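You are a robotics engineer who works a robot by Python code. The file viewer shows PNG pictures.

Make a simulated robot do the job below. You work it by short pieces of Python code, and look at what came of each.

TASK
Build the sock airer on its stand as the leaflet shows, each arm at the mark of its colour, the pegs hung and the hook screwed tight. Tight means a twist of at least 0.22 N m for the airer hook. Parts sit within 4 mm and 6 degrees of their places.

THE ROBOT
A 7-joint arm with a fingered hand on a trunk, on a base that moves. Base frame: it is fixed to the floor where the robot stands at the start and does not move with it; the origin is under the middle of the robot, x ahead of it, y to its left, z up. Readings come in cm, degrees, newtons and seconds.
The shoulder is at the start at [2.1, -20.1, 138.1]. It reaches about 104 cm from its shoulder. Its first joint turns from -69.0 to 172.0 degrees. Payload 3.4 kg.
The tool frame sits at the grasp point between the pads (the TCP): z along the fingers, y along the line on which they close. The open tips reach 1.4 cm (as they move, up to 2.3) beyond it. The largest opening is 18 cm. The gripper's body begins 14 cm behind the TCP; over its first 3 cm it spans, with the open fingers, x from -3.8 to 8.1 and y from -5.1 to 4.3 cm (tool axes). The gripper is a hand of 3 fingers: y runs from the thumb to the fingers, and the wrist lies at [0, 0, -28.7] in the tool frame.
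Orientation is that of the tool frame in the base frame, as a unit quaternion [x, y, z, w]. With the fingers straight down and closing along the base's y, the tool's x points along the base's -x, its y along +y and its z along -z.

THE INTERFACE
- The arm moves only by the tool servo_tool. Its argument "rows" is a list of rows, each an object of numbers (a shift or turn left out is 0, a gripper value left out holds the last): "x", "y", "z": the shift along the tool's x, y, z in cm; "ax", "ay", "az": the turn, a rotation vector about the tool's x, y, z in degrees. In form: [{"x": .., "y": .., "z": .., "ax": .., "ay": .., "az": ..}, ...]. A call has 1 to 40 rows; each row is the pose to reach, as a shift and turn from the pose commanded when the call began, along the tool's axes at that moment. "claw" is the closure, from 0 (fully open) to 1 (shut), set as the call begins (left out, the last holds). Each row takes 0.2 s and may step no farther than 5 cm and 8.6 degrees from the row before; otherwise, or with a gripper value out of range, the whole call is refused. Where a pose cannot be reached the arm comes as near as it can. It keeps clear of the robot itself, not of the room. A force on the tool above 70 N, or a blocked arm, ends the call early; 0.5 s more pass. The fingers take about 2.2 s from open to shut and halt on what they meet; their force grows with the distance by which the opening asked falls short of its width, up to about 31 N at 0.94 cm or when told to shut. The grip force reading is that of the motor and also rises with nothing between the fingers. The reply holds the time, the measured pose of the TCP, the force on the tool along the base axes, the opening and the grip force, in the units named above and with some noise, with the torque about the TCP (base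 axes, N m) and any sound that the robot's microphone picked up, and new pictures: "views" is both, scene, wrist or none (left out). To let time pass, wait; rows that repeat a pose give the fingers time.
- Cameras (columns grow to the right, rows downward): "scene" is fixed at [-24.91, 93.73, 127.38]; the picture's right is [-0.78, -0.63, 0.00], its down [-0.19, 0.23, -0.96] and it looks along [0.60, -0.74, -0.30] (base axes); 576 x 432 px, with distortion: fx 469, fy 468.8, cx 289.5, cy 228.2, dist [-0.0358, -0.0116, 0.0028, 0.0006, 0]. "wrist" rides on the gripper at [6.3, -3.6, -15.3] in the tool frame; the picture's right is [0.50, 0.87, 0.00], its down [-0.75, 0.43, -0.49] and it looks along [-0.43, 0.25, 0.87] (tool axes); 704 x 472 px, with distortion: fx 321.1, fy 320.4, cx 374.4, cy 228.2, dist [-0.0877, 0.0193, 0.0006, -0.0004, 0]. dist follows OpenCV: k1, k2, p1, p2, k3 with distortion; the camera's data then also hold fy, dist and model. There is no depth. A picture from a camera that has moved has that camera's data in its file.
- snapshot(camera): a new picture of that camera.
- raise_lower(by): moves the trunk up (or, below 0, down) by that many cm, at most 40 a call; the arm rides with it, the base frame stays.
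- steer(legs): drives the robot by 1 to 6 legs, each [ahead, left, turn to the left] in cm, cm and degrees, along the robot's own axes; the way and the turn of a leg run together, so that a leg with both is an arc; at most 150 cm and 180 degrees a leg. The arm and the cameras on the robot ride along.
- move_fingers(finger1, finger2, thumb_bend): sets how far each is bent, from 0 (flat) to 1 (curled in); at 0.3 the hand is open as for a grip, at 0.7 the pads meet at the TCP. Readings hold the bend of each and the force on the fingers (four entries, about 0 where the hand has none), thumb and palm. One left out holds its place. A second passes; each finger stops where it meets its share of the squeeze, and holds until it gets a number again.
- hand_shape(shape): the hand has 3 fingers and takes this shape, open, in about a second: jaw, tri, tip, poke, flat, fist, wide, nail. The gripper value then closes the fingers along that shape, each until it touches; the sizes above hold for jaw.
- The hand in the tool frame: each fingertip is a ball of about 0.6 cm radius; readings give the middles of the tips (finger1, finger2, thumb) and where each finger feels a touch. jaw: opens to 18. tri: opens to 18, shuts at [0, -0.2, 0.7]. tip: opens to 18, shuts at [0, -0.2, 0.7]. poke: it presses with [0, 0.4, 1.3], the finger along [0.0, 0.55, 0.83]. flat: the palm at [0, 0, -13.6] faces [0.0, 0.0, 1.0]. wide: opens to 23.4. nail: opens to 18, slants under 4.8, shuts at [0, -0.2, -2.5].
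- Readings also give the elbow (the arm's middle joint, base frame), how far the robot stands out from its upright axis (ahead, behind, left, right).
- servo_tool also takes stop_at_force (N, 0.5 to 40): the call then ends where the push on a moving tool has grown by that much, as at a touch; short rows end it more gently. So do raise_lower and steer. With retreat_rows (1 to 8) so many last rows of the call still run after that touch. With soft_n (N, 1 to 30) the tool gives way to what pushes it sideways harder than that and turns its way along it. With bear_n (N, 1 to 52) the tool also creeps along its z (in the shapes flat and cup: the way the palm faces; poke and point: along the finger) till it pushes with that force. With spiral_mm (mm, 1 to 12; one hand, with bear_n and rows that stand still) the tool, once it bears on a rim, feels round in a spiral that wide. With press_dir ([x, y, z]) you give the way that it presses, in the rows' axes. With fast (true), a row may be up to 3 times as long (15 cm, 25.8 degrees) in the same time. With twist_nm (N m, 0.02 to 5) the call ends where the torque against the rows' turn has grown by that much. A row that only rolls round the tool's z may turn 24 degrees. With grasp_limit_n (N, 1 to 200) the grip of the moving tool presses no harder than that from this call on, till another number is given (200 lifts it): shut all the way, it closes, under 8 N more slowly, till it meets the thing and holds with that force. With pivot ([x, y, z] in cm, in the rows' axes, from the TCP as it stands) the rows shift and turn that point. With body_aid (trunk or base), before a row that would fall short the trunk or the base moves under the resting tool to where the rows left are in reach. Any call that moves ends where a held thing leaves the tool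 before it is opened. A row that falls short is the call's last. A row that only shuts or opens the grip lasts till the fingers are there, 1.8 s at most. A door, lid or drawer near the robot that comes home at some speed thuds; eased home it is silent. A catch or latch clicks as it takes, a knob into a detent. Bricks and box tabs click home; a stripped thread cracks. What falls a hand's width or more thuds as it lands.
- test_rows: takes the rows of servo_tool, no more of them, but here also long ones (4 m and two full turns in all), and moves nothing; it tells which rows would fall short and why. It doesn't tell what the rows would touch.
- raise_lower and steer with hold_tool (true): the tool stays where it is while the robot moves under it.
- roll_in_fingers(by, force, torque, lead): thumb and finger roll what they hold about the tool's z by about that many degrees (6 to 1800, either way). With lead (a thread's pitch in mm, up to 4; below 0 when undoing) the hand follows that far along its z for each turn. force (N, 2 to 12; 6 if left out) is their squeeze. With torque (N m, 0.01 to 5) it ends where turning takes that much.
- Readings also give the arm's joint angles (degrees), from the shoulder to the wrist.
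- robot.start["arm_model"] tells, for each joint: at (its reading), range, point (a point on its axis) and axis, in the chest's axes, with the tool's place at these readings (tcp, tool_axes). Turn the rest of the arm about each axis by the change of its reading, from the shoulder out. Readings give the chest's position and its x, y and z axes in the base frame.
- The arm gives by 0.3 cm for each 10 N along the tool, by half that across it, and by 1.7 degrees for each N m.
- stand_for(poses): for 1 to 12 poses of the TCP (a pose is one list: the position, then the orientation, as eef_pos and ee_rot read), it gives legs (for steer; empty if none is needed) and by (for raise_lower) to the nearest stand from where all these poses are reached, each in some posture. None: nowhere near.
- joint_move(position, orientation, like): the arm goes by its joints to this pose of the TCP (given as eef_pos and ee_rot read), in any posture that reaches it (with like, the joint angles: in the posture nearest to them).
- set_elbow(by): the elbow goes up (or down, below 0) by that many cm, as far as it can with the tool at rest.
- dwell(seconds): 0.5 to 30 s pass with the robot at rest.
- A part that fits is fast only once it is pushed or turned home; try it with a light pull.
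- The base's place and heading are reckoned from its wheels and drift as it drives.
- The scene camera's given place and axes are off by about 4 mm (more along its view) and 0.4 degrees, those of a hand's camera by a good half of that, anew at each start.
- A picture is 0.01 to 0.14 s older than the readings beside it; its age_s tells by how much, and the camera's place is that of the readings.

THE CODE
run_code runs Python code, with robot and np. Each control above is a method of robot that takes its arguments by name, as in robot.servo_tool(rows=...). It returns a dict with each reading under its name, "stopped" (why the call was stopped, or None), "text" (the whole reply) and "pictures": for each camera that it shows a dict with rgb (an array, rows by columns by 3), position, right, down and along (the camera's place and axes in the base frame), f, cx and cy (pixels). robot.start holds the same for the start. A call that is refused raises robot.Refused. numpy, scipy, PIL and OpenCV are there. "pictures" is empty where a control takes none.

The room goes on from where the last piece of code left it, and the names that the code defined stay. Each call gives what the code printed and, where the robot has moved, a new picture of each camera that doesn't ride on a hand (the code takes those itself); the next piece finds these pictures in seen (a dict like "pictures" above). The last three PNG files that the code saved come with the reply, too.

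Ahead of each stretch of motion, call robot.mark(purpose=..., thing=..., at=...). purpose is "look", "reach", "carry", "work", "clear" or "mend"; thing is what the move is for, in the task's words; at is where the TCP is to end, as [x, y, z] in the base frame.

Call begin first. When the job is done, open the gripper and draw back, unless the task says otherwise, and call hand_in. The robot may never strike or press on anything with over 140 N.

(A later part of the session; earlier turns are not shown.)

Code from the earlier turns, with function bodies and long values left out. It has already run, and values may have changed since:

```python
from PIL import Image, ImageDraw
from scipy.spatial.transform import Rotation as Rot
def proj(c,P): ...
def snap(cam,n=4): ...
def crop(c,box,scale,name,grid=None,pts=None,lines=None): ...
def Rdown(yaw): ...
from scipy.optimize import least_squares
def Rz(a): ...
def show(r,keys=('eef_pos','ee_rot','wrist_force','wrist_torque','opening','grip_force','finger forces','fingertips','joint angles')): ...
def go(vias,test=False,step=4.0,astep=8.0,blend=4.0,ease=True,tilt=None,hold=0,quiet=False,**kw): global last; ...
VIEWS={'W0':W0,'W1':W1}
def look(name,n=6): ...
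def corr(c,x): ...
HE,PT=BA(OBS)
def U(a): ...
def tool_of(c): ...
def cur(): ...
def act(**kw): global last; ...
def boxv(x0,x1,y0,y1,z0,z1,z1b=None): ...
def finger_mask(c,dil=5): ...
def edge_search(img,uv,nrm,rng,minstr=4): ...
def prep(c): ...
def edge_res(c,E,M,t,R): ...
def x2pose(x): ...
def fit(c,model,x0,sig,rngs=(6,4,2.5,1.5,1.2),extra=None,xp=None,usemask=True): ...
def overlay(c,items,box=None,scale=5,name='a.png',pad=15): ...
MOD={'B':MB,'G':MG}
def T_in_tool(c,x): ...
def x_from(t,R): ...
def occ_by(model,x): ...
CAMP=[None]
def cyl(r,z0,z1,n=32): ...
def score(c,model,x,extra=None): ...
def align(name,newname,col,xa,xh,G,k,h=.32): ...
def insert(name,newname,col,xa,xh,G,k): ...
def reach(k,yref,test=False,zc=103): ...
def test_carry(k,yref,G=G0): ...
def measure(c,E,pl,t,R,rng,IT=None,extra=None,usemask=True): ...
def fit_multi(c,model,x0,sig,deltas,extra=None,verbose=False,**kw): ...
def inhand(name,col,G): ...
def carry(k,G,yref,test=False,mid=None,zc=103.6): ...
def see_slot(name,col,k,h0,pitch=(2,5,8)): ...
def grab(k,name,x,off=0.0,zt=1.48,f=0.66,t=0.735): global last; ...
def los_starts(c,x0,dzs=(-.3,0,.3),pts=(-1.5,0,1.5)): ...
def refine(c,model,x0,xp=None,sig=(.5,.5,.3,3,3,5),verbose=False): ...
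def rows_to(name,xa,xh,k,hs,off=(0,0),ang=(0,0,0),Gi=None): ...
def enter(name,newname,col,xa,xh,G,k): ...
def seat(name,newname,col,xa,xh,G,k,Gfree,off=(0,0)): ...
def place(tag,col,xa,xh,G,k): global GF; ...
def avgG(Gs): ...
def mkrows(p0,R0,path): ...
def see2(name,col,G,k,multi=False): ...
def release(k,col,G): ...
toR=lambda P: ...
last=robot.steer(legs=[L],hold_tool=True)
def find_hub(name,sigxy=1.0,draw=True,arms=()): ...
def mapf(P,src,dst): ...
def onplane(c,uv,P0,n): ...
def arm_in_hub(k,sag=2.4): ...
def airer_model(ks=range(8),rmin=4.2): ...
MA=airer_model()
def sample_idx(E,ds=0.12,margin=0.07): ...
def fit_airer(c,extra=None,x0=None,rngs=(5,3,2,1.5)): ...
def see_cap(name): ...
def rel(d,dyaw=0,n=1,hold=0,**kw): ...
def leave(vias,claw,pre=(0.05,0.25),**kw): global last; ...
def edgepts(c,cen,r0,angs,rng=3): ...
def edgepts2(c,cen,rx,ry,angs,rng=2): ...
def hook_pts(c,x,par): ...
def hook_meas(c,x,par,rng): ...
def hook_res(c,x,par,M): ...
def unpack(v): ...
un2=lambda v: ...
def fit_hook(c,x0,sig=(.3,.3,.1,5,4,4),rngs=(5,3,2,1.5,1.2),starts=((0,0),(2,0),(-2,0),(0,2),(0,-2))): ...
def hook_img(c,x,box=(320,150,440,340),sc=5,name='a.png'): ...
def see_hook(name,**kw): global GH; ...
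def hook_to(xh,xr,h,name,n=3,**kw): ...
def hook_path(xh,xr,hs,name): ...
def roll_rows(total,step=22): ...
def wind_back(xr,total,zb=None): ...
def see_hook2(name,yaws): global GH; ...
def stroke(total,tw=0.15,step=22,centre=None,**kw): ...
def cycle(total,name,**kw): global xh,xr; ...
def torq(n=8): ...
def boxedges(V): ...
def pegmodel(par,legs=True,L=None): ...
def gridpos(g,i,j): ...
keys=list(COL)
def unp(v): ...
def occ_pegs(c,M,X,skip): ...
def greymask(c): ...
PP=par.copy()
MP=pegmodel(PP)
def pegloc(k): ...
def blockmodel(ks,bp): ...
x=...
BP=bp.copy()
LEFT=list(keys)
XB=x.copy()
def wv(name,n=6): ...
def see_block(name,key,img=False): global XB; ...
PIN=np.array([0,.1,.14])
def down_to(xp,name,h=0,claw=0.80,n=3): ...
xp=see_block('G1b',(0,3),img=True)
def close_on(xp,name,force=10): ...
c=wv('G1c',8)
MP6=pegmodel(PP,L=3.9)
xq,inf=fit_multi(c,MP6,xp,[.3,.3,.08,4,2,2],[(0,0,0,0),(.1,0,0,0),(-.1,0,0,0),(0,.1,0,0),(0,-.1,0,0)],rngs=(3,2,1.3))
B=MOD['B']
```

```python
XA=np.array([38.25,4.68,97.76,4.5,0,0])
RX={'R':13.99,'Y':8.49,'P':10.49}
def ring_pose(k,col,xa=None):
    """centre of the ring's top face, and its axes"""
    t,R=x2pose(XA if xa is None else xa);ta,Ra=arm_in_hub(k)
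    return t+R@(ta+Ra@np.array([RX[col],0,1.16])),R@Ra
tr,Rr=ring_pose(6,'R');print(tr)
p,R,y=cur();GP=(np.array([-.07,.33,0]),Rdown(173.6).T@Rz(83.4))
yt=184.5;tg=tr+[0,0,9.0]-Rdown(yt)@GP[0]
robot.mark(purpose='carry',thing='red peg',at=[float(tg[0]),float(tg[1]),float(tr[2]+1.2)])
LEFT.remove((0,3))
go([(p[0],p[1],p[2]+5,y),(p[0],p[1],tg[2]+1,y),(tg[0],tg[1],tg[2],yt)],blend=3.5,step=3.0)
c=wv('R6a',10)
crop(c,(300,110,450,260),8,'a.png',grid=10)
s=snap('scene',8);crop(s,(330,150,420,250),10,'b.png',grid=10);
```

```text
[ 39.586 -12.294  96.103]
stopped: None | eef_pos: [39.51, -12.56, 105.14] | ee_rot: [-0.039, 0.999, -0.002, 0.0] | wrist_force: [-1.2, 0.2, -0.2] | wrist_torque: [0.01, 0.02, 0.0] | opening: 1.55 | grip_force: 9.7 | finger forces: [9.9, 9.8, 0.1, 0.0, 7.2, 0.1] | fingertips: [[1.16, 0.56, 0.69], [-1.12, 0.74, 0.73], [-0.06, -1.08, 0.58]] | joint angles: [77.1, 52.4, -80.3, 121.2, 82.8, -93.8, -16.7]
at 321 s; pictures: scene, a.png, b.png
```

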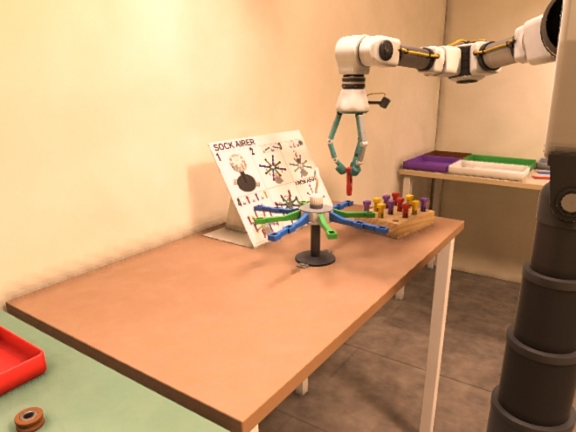

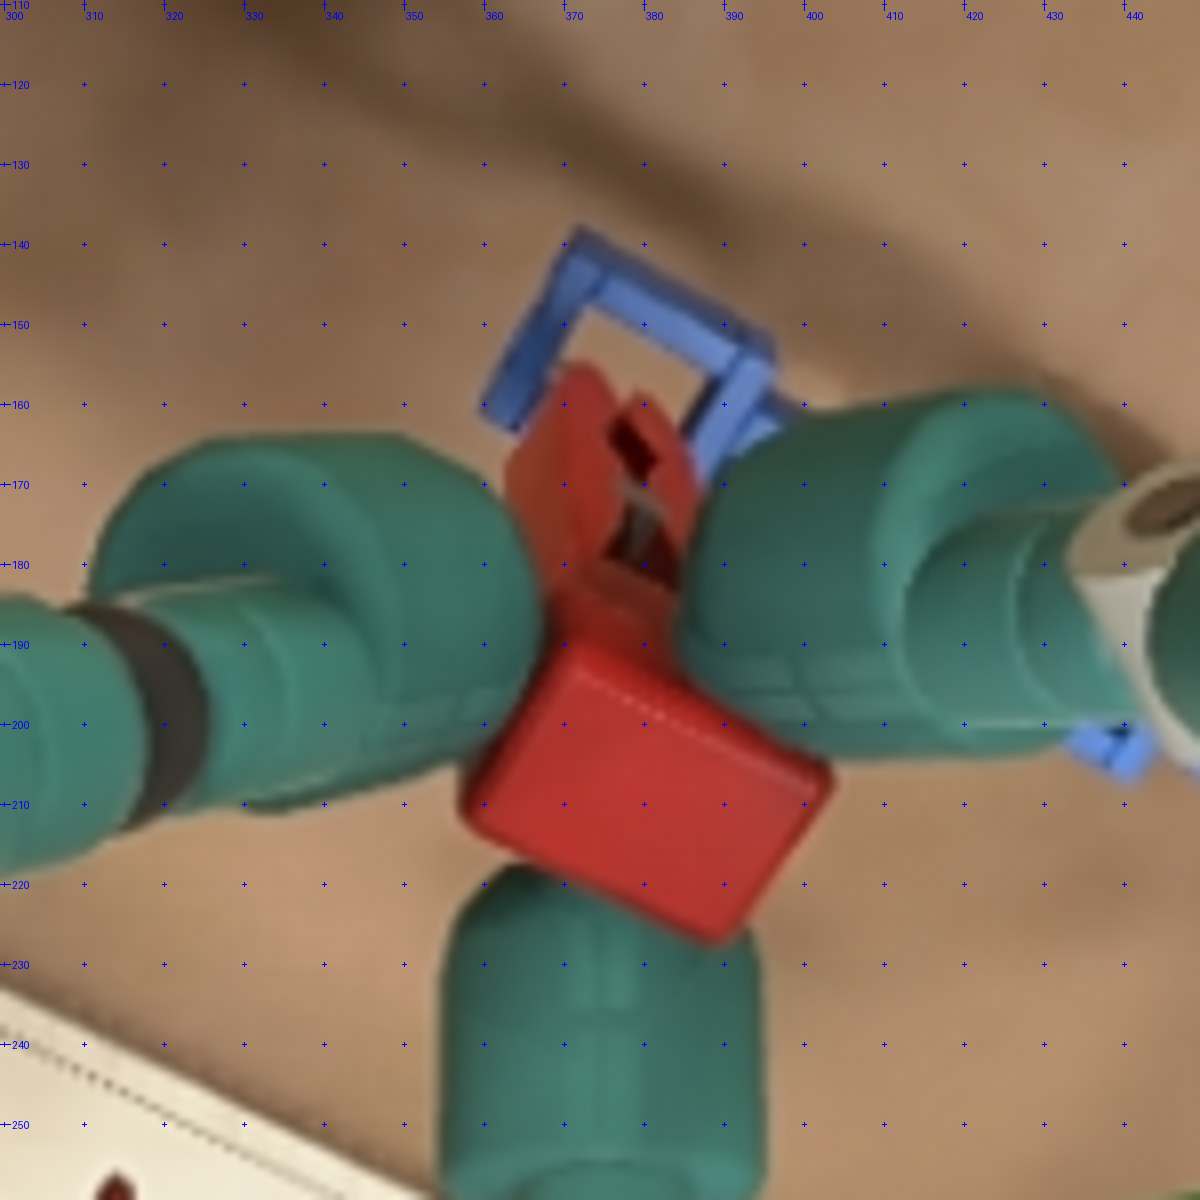

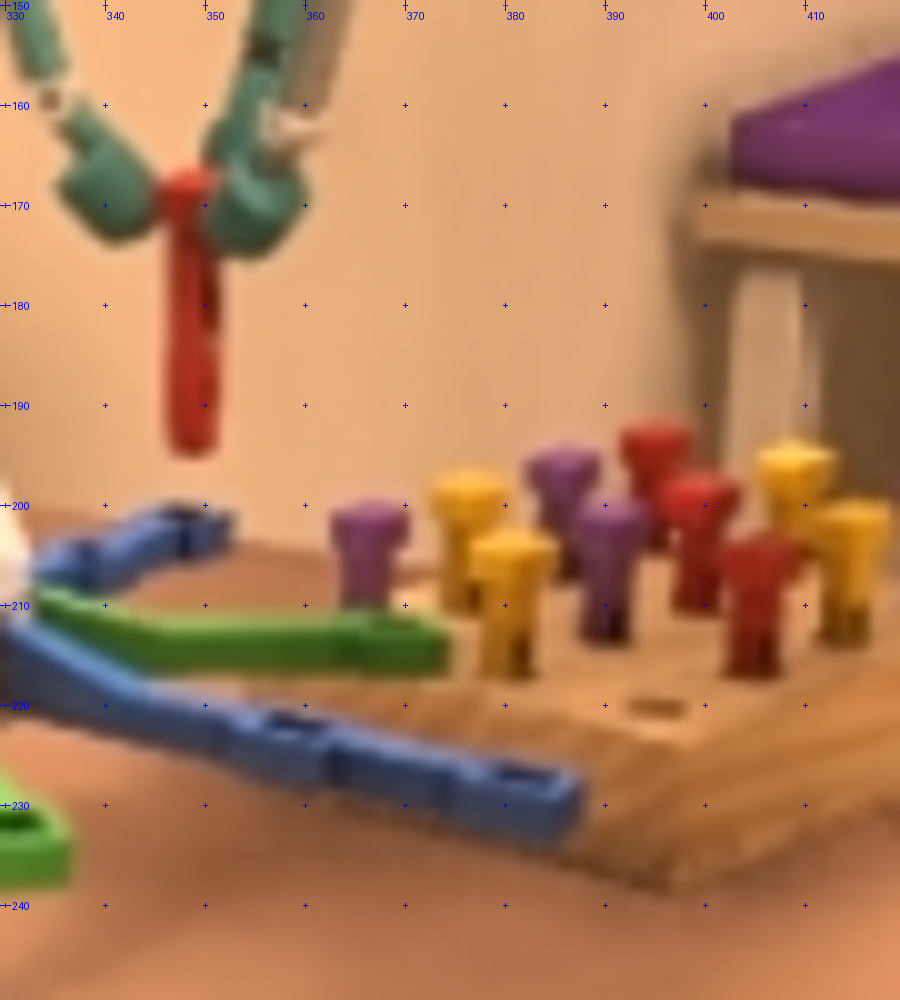

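```python
c=wv('R6a',24)
crop(c,(355,148,395,192),26,'a.png',grid=5)
s=snap('scene',20);crop(s,(335,160,362,210),22,'b.png',grid=5)
p,R=tool_of(VIEWS['R6a'])
print([ (z,proj(s,p+R@np.array([0,.35,z])).round(1)) for z in (0,1,7,7.5,8)], proj(s,tr))
```

```text
[(0, array([353.7, 171.3])), (1, array([353.6, 175. ])), (7, array([352.8, 197. ])), (7.5, array([352.7, 198.8])), (8, array([352.6, 200.6]))] [352.318 204.134]
at 321 s; pictures: a.png, b.png
```

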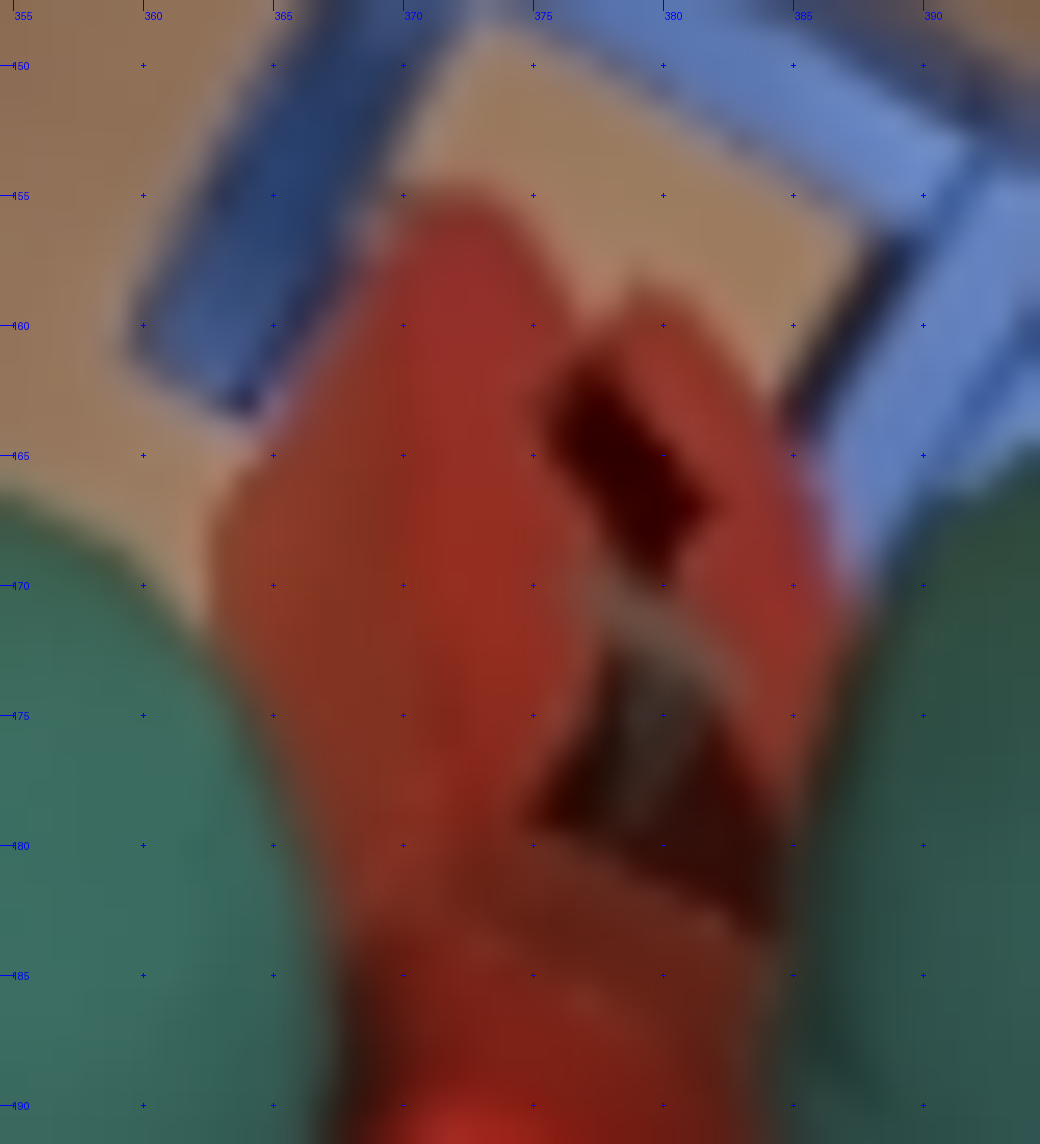

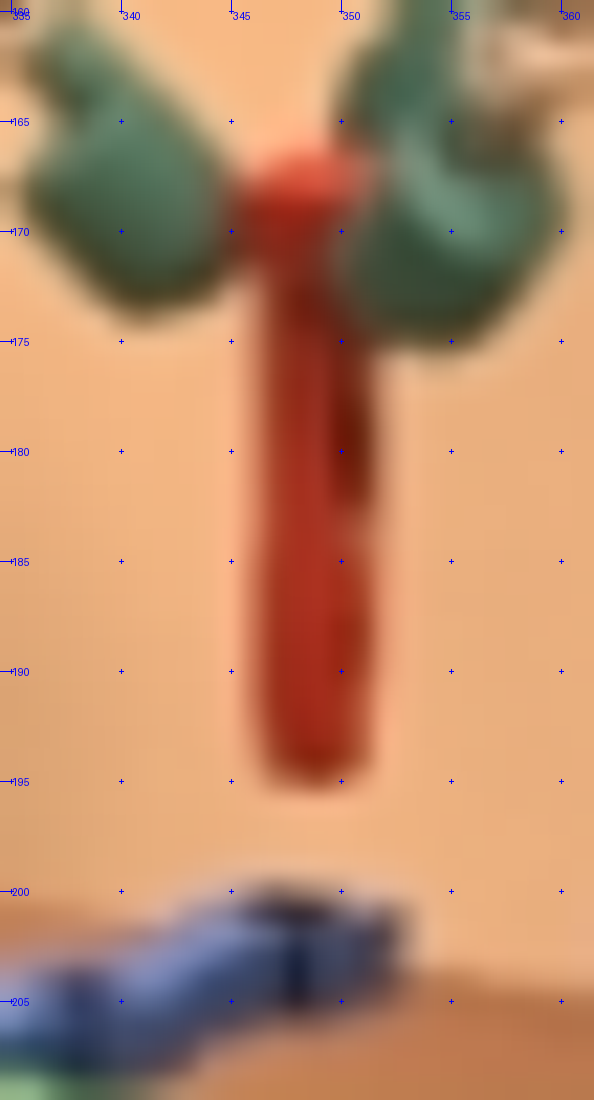

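```python
PL=7.45
def pegE(sp):
    xt,xi,zb,xn,zn,hb=sp;L=PL;y=.48;hx,hy=1.055-hb,.75-hb
    E=[((-.85,-hy,0),(.85,-hy,0)),((hx,-.55,0),(hx,.55,0)),                    # far top edges of the head
       ((-xt,-.40,-L),(-xt,.40,-L)),                                          # bottom edge of the left leg
       ((-xt-.02,-y,-L+.08),(-.68,-y,-zb)),                                    # far left taper
       ((-xt,y,-L),(-xi,y,-L)),((xi,y,-L),(xt,y,-L)),                          # tips, near face
       ((-xi,y,-L),(-xn,y,-zn)),                                              # notch
       ((xt,y,-L),(.68,y,-zb)),((.68,y,-zb),(.68,y,-zb+.8)),                   # right outline
       ((-.3,y,-2.73),(.45,y,-2.73))]
    return np.array(E,float)
def peg_samples(E):
    I=[];T=[]
    for i,(a,b) in enumerate(E):
        n=[16,10,10,7,3,3,5,10,3,4][i];I+=[i]*n;T+=list((np.arange(n)+.5)/n*.8+.1)
    return np.array(I),np.array(T)
def peg_meas(c,x,sp,rng):
    E=pegE(sp);I,T=peg_samples(E);t,R=x2pose(x);P=E[I,0]*(1-T[:,None])+E[I,1]*T[:,None];D=E[I,1]-E[I,0]
    uv=proj(c,P@R.T+t);tg=proj(c,(P+.01*D)@R.T+t)-uv;tg/=np.linalg.norm(tg,axis=1)[:,None];n=np.c_[-tg[:,1],tg[:,0]]
    d,s=edge_search(c['_img'],uv,n,rng,minstr=4);ui=uv.round().astype(int)
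    ok=(s>0)&((I<2)|~c['_fm'][ui[:,1],ui[:,0]]);w=np.minimum(s/14,1)*np.where(I==9,.4,1)
    return I[ok],T[ok],(uv+d[:,None]*n)[ok],n[ok],w[ok]
def peg_img(c,x,sp,name='a.png',extra=None,box=(340,135,420,235),sc=11):
    im=crop(c,box,sc,None) if extra is None else overlay(c,extra,box=box,scale=sc,name=None);d=ImageDraw.Draw(im);t,R=x2pose(x)
    for a,b in pegE(sp):
        uv=(proj(c,np.array([a,b])@R.T+t)+.5-box[:2])*sc;d.line([tuple(uv[0]),tuple(uv[1])],fill=(0,255,255))
    if name: im.save(name)
    return im
c['_fm']=finger_mask(c,3)
p,R=tool_of(VIEWS['R6a'])
x0=x_from(p+R@np.array([0,.42,.03]),R@GP[1]);SP=np.array([.42,.2,6.3,.02,6.9,.04])
# first put the tip on the picture by hand
def f(v):
    x=x0.copy();x[[0,1,4,5]]=v;t,Rr=x2pose(x)
    return np.r_[proj(c,t+Rr@[0,.48,-PL])-[375.8,156.7],proj(c,t+Rr@[1.01,-.71,0])-[389.3,228.3]]
v=least_squares(f,x0[[0,1,4,5]]).x;x1=x0.copy();x1[[0,1,4,5]]=v;print(x0,x1)
x=x1.copy();sp=SP.copy()
for rng in (2,1.5,1.2):
    m=peg_meas(c,x,sp,rng)
    def f(v):
        e=edge_res(c,pegE(v[6:]),m,*x2pose(v[:6]));kk=.4
        return np.r_[np.sign(e)*kk*np.sqrt(np.log1p((e/kk)**2)),(v[:6]-x1)/[.3,.3,.02,4,3,3]*.5,(v[6:]-SP)/[.1,.1,.5,.05,.3,.005]*.5]
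    r=least_squares(f,np.r_[x,sp]);x,sp=r.x[:6],r.x[6:]
print(x,sp,np.sqrt(np.diag(np.linalg.inv(r.jac.T@r.jac)))*.3);print(T_in_tool(VIEWS['R6a'],x))
peg_img(c,x,sp);
```

```text
[ 39.565 -12.251 105.044  94.299   0.105   0.074] [ 39.695 -12.205 105.044  94.299   4.221   0.28 ]
[ 39.69  -12.179 105.045  94.649   4.064   0.405] [0.493 0.173 6.365 0.018 6.922 0.04 ] [0.008 0.008 0.012 0.576 0.12  0.106 0.014 0.04  0.092 0.028 0.132 0.003]
(array([-0.131,  0.482,  0.029]), array([[ 0.003,  1.   , -0.006],
       [ 0.998, -0.002,  0.069],
       [ 0.069, -0.006, -0.998]]))
at 321 s; pictures: a.png
```

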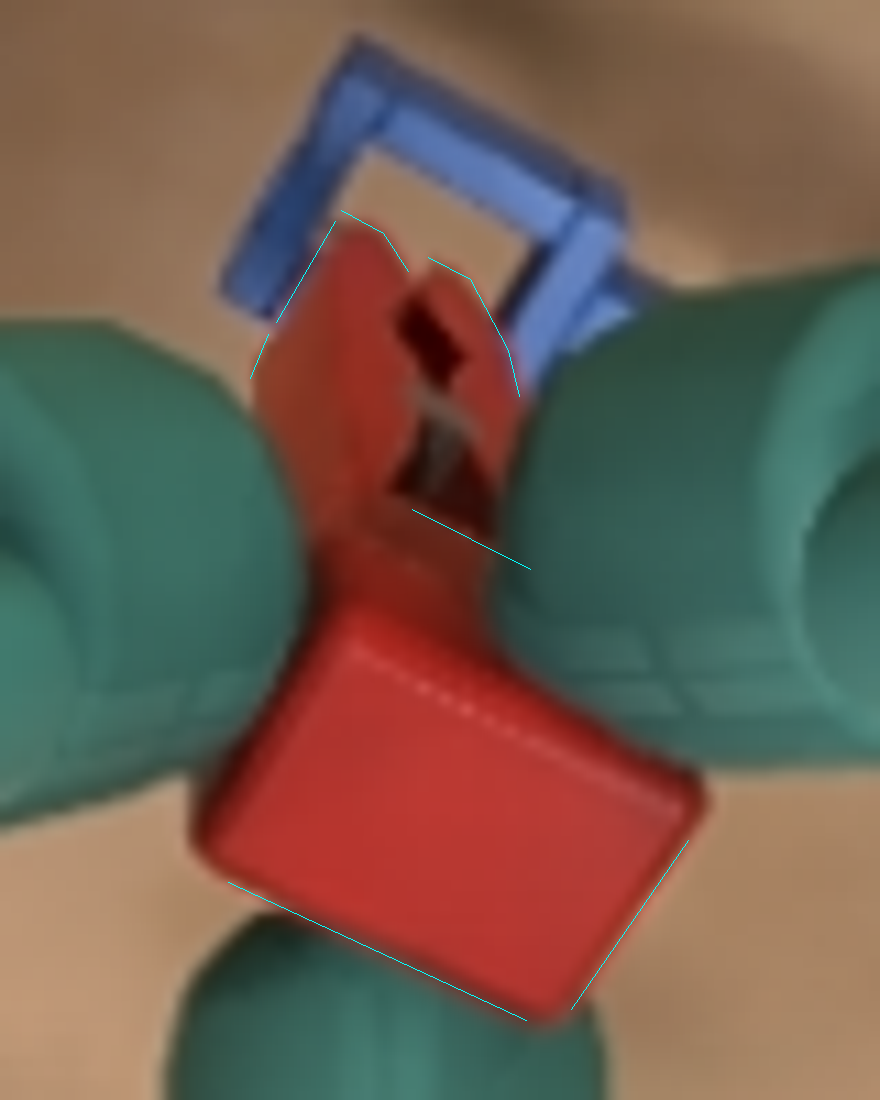

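```python
SP=sp.copy();SP[0]=.46
MPF=(MP[0],[MP[1][0],boxv(-.68,.68,-.48,.48,-6.4,-1),np.array([[sx*a,sy*.48,z] for sx in(-1,1) for sy in(-1,1) for a,z in((.68,-6.4),(.46,-PL))])])
PLACED={}
def fit_peg(c,x0,sig=(.3,.3,.02,4,4,4),starts=((0,0),),rngs=(3,2,1.5,1.2)):
    out=[];sig=np.array(sig);E=pegE(SP)
    for s in starts:
        x=np.array(x0,float);x[4:]+=s[:2]
        if len(s)>2: x[:2]+=s[2:]
        for rng in rngs:
            m=peg_meas(c,x,SP,rng);kk=max(.4,rng/4)
            def f(x):
                e=edge_res(c,E,m,*x2pose(x));return np.r_[np.sign(e)*kk*np.sqrt(np.log1p((e/kk)**2)),(x-x0)/sig*.5]
            x=least_squares(f,x).x
        e=edge_res(c,E,m,*x2pose(x))/m[4];out.append((float(np.sum(m[4]*np.exp(-.5*(e/.4)**2))),x))
    out.sort(key=lambda a:-a[0]);return out[0]
def ring_model(k,col):
    E,S=MOD['G' if k%2 else 'B'];return (E[E[:,:,0].min(1)>3],S)
def see_ring(name,k,col,wide=False,img='a.png',n=8):
    global GP,XA
    c=wv(name,n);c['_fm']=finger_mask(c,3);p,R=tool_of(VIEWS[name])
    x0=x_from(p+R@GP[0],R@GP[1])
    st=[(a,b) for a in(-5,-2.5,0,2.5,5) for b in(-3,0,3)] if wide else [(0,0),(1,0),(-1,0),(0,1),(0,-1)]
    s,xq=fit_peg(c,x0,starts=st);GP=T_in_tool(VIEWS[name],xq)
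    oc=[occ_by(MPF,xq),occ_by(([],[cyl(3.96,0,.3),cyl(2.3,1,10)]),XA)]+[occ_by(MPF,x) for x in PLACED.values()]
    ex=lambda P:np.any([o(P) for o in oc],0)
    xa,ia=fit(c,MA,XA,[.5,.5,.12,.5,.15,.15],rngs=(6,3.5,2,1.5),extra=ex,xp=np.r_[XA[:2],97.76,4.5,0,0])
    t,Ra=x2pose(xa);ta,Rk=arm_in_hub(k);xk0=x_from(t+Ra@ta,Ra@Rk);Mk=ring_model(k,col)
    xk,ik=fit(c,Mk,xk0,[.05,.05,.03,.5,.2,.7],rngs=(2.5,1.5,1.2),extra=ex)
    t,Rk=x2pose(xk);tr=t+Rk@[RX[col],0,1.16];t0=ring_pose(k,col,xa)[0]
    tq,Rq=x2pose(xq);tip=tq+Rq@[0,0,-PL]
    if (Rq[:,0]@Rk[:,0])<0: Rk=Rk@np.diag([-1,-1,1])
    rel=Rot.from_matrix(Rk.T@Rq).as_euler('ZYX',degrees=True)
    print(name,'peg score %.0f'%s,'in tool',GP[0],'lean',np.degrees(GP[1][:2,2]).round(1),'| airer',xa[:4],ia['n'],ia['med'],'arm',ik['n'],ik['med'],'ring-vs-airer',(tr-t0).round(2))
    print('   tip in ring',Rk.T@(tip-tr),'head',Rk.T@(tq-tr),'yaw,pitch,roll',rel.round(1));XA=np.r_[xa[:4],0,0]
    if img: peg_img(c,xq,SP,img,extra=[(Mk,xk)],box=(325,125,435,245),sc=9)
    return xq,tr,Rk
GP=T_in_tool(VIEWS['R6a'],x)
xq,tr,Rk=see_ring('R6a',6,'R')
```

```text
R6a peg score 58 in tool [-0.13   0.483  0.028] lean [-0.4  4.1] | airer [38.29   4.701 97.608  4.53 ] 1937 0.17 arm 136 0.11 ring-vs-airer [ 0.02  0.   -0.02]
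   tip in ring [-0.391  0.023  1.609] head [ 0.437 -0.021  9.013] yaw,pitch,roll [0.2 6.4 0.4]
at 321 s; pictures: a.png
```

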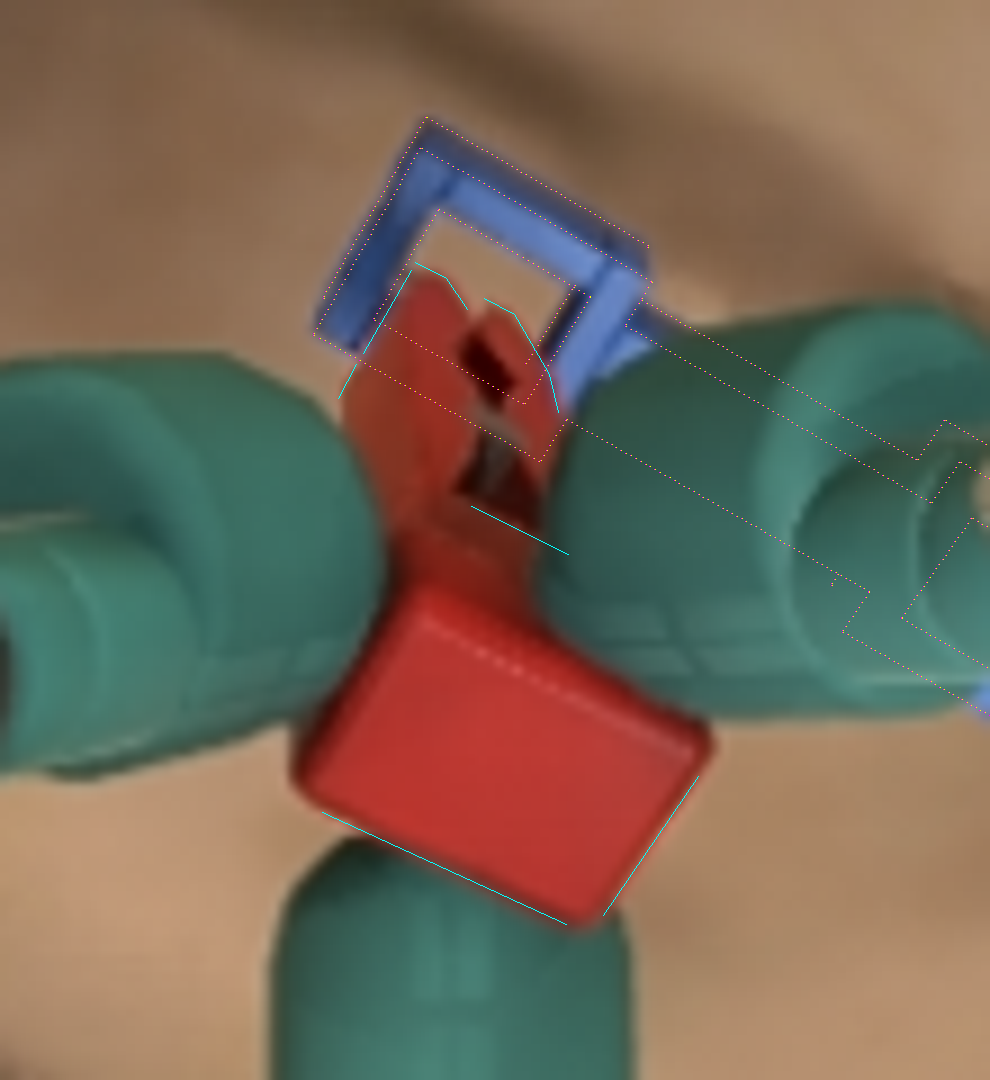

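```python
def peg_rows(name,tr,Rk,hs,fr=None,keep=1.0,off=(0,0)):
    """rows that put the peg's tip at the heights hs on the ring's axis; keep = share of the lean taken out"""
    p,R=tool_of(VIEWS[name]);Rq=R@GP[1];tip0=p+R@(GP[0]+GP[1]@[0,0,-PL]);a0=Rk.T@(tip0-tr)
    rv=Rot.from_matrix(Rk@Rq.T).as_rotvec()*keep;fr=[1]*len(hs) if fr is None else fr;path=[]
    for h,a in zip(hs,fr):
        Rt=Rot.from_rotvec(rv*a).as_matrix()@R;tip=tr+Rk@np.r_[a0[:2]*(1-a)+np.array(off)*a,h]
        path.append((tip-Rt@(GP[0]+GP[1]@[0,0,-PL]),Rt))
    return mkrows(p,R,path)
act(rows=peg_rows('R6a',tr,Rk,[1.3,.8,.45],[.5,.9,1],keep=.85))
xq,tr,Rk=see_ring('R6b',6,'R')
```

```text
stopped: None | eef_pos: [39.46, -12.73, 103.97] | ee_rot: [-0.04, 0.998, 0.048, 0.001] | wrist_force: [0.0, 0.4, -0.4] | wrist_torque: [0.01, 0.01, 0.01] | opening: 1.54 | grip_force: 10.4 | finger forces: [10.2, 10.0, 0.1, 0.0, 6.6, 0.0] | fingertips: [[1.09, 0.79, 0.69], [-1.12, 0.74, 0.73], [-0.06, -1.08, 0.58]] | joint angles: [74.4, 56.2, -78.8, 122.0, 82.9, -87.8, -19.9]
R6b peg score 63 in tool [-0.136  0.496  0.029] lean [-0.4  4.1] | airer [38.295  4.823 97.797  4.571] 1894 0.17 arm 149 0.12 ring-vs-airer [ 0.02 -0.01 -0.02]
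   tip in ring [0.125 0.004 0.53 ] head [0.231 0.02  7.979] yaw,pitch,roll [-0.   0.8 -0.1]
at 322 s; pictures: scene, a.png
```

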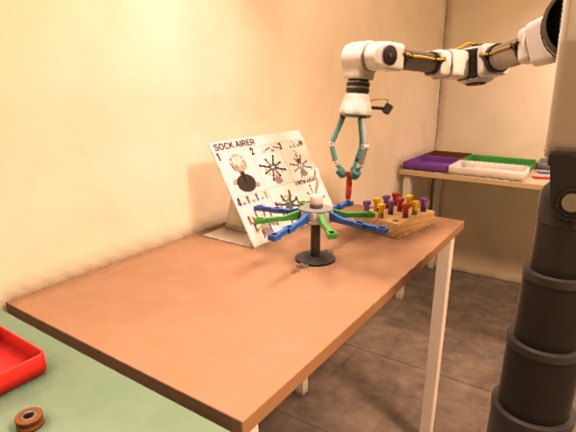

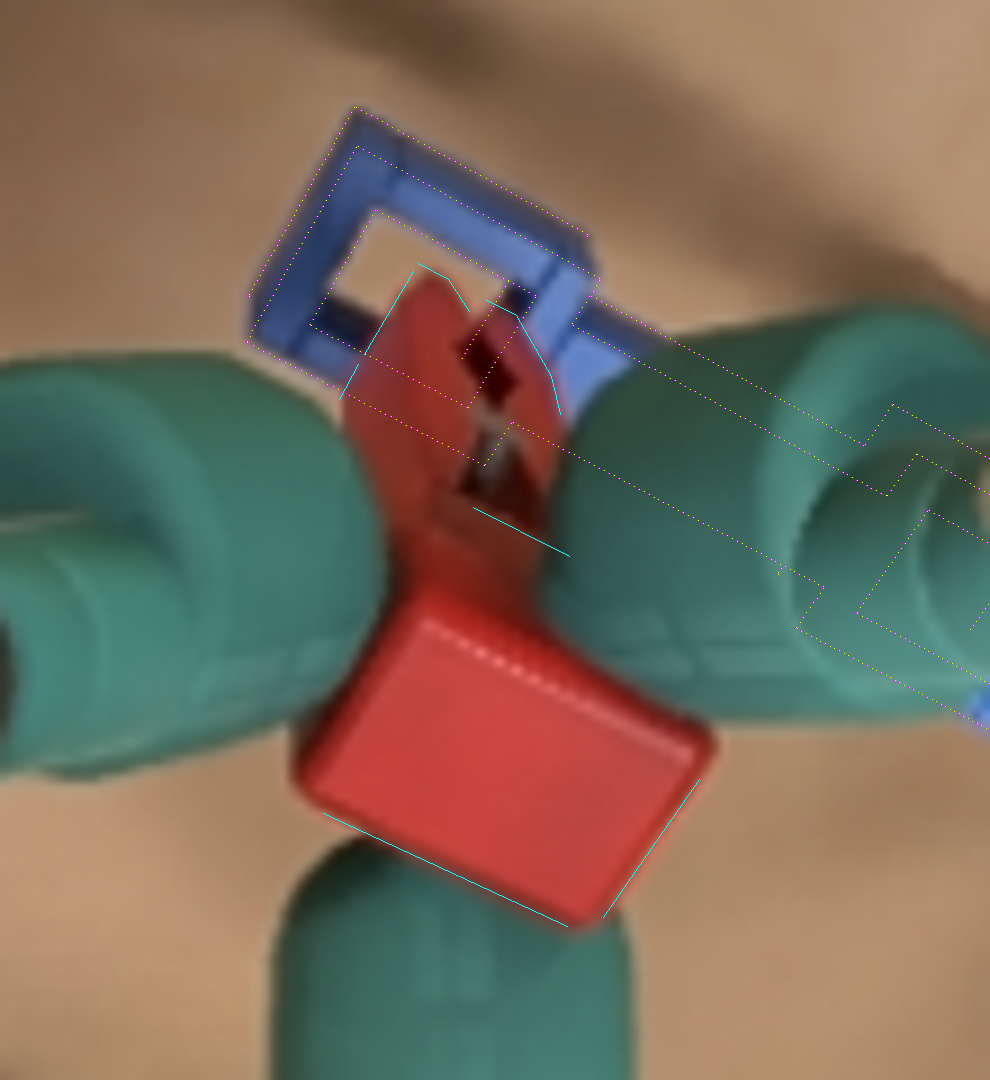

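```python
act(rows=peg_rows('R6b',tr,Rk,[.3,.1,-.1,-.3,-.55,-.9,-1.4],[.7,1,1,1,1,1,1],keep=0),stop_at_force=2.5)
xq,tr,Rk=see_ring('R6c',6,'R')
```

```text
stopped: None | eef_pos: [39.61, -12.82, 102.18] | ee_rot: [-0.04, 0.998, 0.048, 0.001] | wrist_force: [-0.3, 0.8, 0.4] | wrist_torque: [0.02, -0.01, 0.02] | opening: 1.45 | grip_force: 10.2 | finger forces: [10.2, 9.9, 0.1, 0.0, 6.1, 0.1] | fingertips: [[1.09, 0.79, 0.69], [-1.12, 0.74, 0.73], [0.02, -1.11, 0.68]] | joint angles: [72.5, 56.0, -79.7, 121.2, 80.8, -86.3, -20.4]
R6c peg score 46 in tool [-0.138  0.475  0.026] lean [-1.9  3.2] | airer [38.186  4.834 97.735  4.484] 1859 0.16 arm 139 0.07 ring-vs-airer [ 0.03 -0.   -0.  ]
   tip in ring [ 0.057  0.113 -1.454] head [ 0.042 -0.072  5.994] yaw,pitch,roll [-0.4 -0.1  1.4]
at 323 s; pictures: scene, a.png
```

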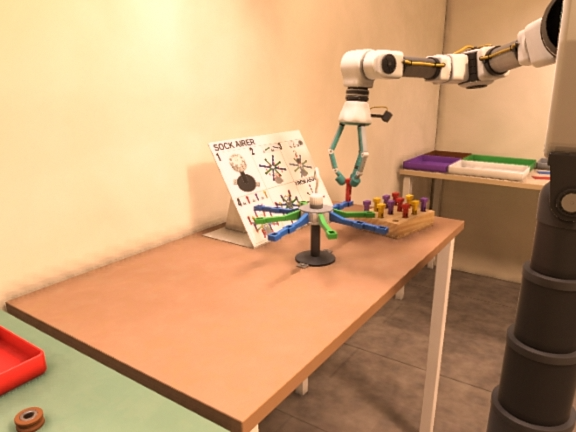

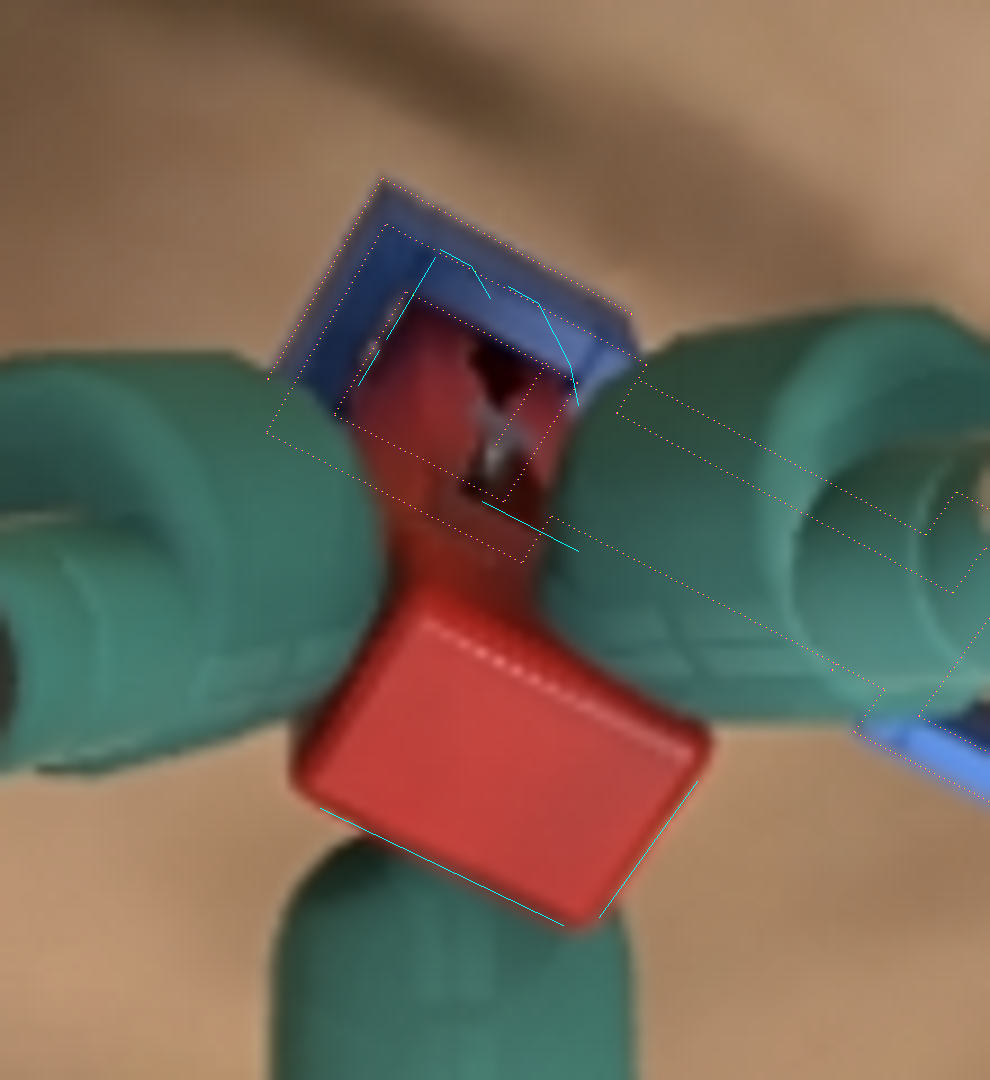

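```python
def slide_rows(name,tr,Rk,heads):
    p,R=tool_of(VIEWS[name]);h0=Rk.T@(p+R@GP[0]-tr);h1=heads[-1]
    return mkrows(p,R,[(p+Rk@np.r_[-h0[:2]*min(1,(h0[2]-h)/(h0[2]-h1)*1.5),h-h0[2]],R) for h in heads])
act(rows=slide_rows('R6c',tr,Rk,[5.3,4.3,3.3,2.4,1.8,1.5,1.3]),stop_at_force=3)
c=wv('R6d');crop(c,(300,140,450,270),7,'a.png');print(last['touch'])
s=snap('scene',8);crop(s,(325,170,375,240),14,'b.png');
```

```text
stopped: None | eef_pos: [39.42, -12.63, 97.42] | ee_rot: [-0.04, 0.998, 0.048, 0.001] | wrist_force: [0.8, -1.1, 0.4] | wrist_torque: [0.0, -0.02, 0.0] | opening: 1.5 | grip_force: 10.2 | finger forces: [10.9, 11.4, 0.1, 0.1, 4.8, 0.0] | fingertips: [[1.09, 0.79, 0.69], [-1.36, 0.7, 0.64], [0.02, -1.11, 0.68]] | joint angles: [68.1, 55.2, -81.8, 119.5, 75.7, -82.4, -20.9]
[[0.7, 0.72, 0.76], [-0.88, 0.88, 0.68], [0.06, -0.68, 0.73]]
at 326 s; pictures: scene, a.png, b.png
```

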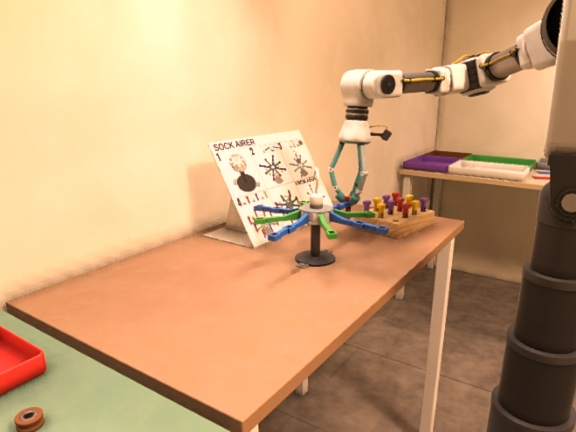

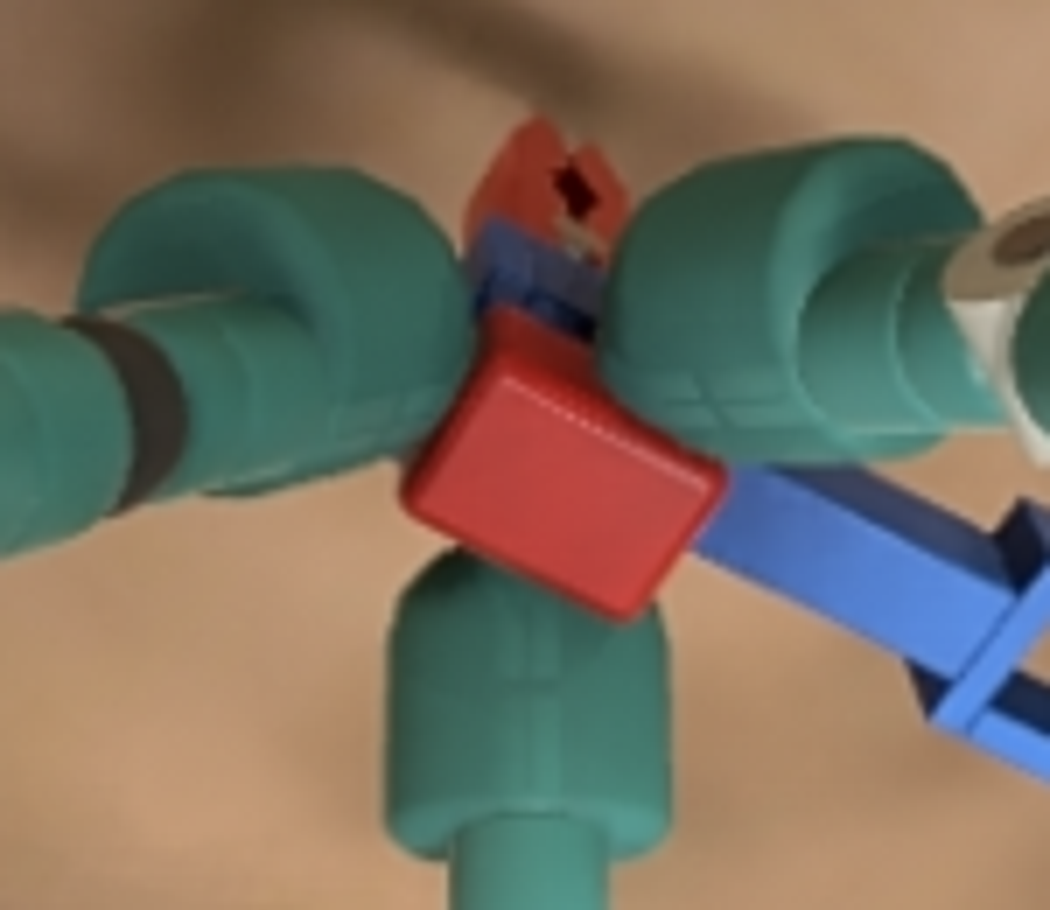

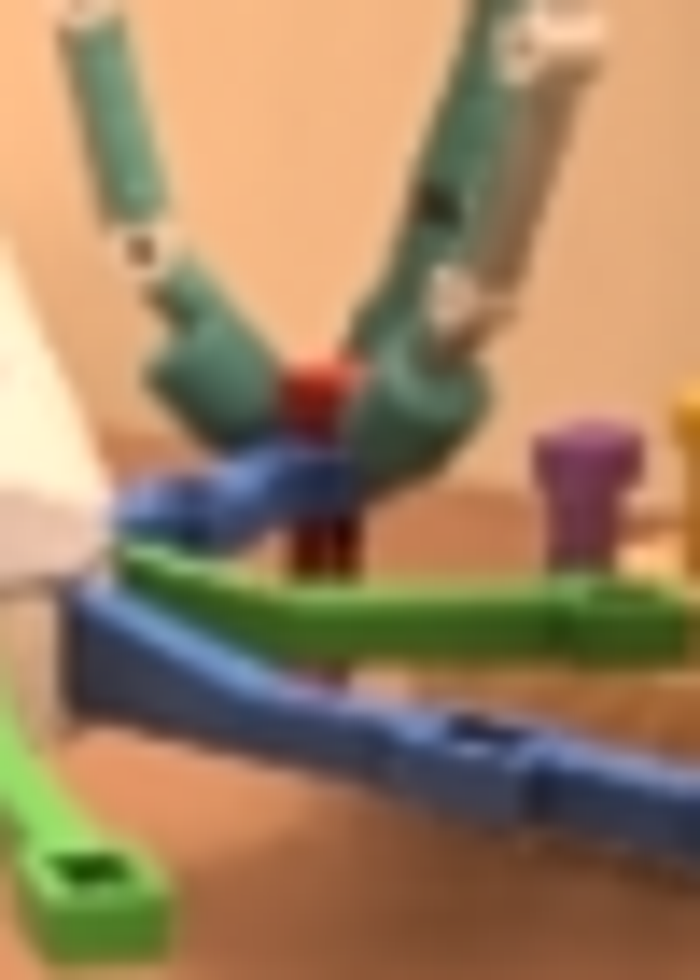

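```python
p,R,y=cur()
robot.mark(purpose='clear',thing='red peg',at=[float(p[0]),float(p[1]),float(p[2]+3)])
act(rows=[dict(z=0)],claw=0.80)
MH=pegmodel(PP,L=6.3)
def check_peg(name,k,col,img='a.png',c=None):
    c=wv(name,8) if c is None else c;CAMP[0]=c['position']
    tr,Rk=ring_pose(k,col);x0=x_from(tr+Rk@[0,0,1.06],Rk)
    oc=[occ_by(MPF,x0),occ_by(([],[cyl(3.96,0,.3),cyl(2.3,1,10)]),XA)]+[occ_by(MPF,x) for x in PLACED.values()]
    xa,ia=fit(c,MA,XA,[.5,.5,.12,.5,.15,.15],rngs=(6,3.5,2,1.5),extra=lambda P:np.any([o(P) for o in oc],0),xp=np.r_[XA[:2],97.76,4.5,0,0])
    tr,Rk=ring_pose(k,col,xa);x0=x_from(tr+Rk@[0,0,1.06],Rk);oa=occ_by(MA,xa)
    xq,iq=fit_multi(c,MH,x0,[.1,.1,.3,3,1.5,1.5],[(0,0,0,0),(0,0,.3,0)],extra=oa,rngs=(3,2,1.3))
    tq,Rq=x2pose(xq);print(name,'head in ring',Rk.T@(tq-tr),'yaw,pitch,roll',Rot.from_matrix(Rk.T@Rq).as_euler('ZYX',degrees=True).round(1),iq['n'],iq['med'])
    if img:
        u,v=proj(c,tq);overlay(c,[(MH,xq)],box=(u-60,v-70,u+60,v+45),scale=8,name=img)
    return x_from(ring_pose(k,col)[0]+Rk@[0,0,1.06],Rk)
PLACED[(6,'R')]=check_peg('R6e',6,'R')
```

```text
stopped: None | eef_pos: [39.41, -12.61, 97.41] | ee_rot: [-0.04, 0.998, 0.048, 0.001] | wrist_force: [-0.9, 0.2, 0.1] | wrist_torque: [-0.02, 0.0, -0.02] | opening: 3.74 | grip_force: 0.0 | finger forces: [0.0, 0.1, 0.2, 0.0, 0.1, 0.0] | fingertips: [[2.06, 1.17, 0.72], [-2.24, 1.31, 0.7], [-0.05, -2.39, 0.7]] | joint angles: [68.1, 55.2, -81.8, 119.6, 75.7, -82.4, -20.9]
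R6e head in ring [-0.1    0.082  0.887] yaw,pitch,roll [ 0.5 -0.9 -1.7] 118 0.25
at 327 s; pictures: scene, a.png
```

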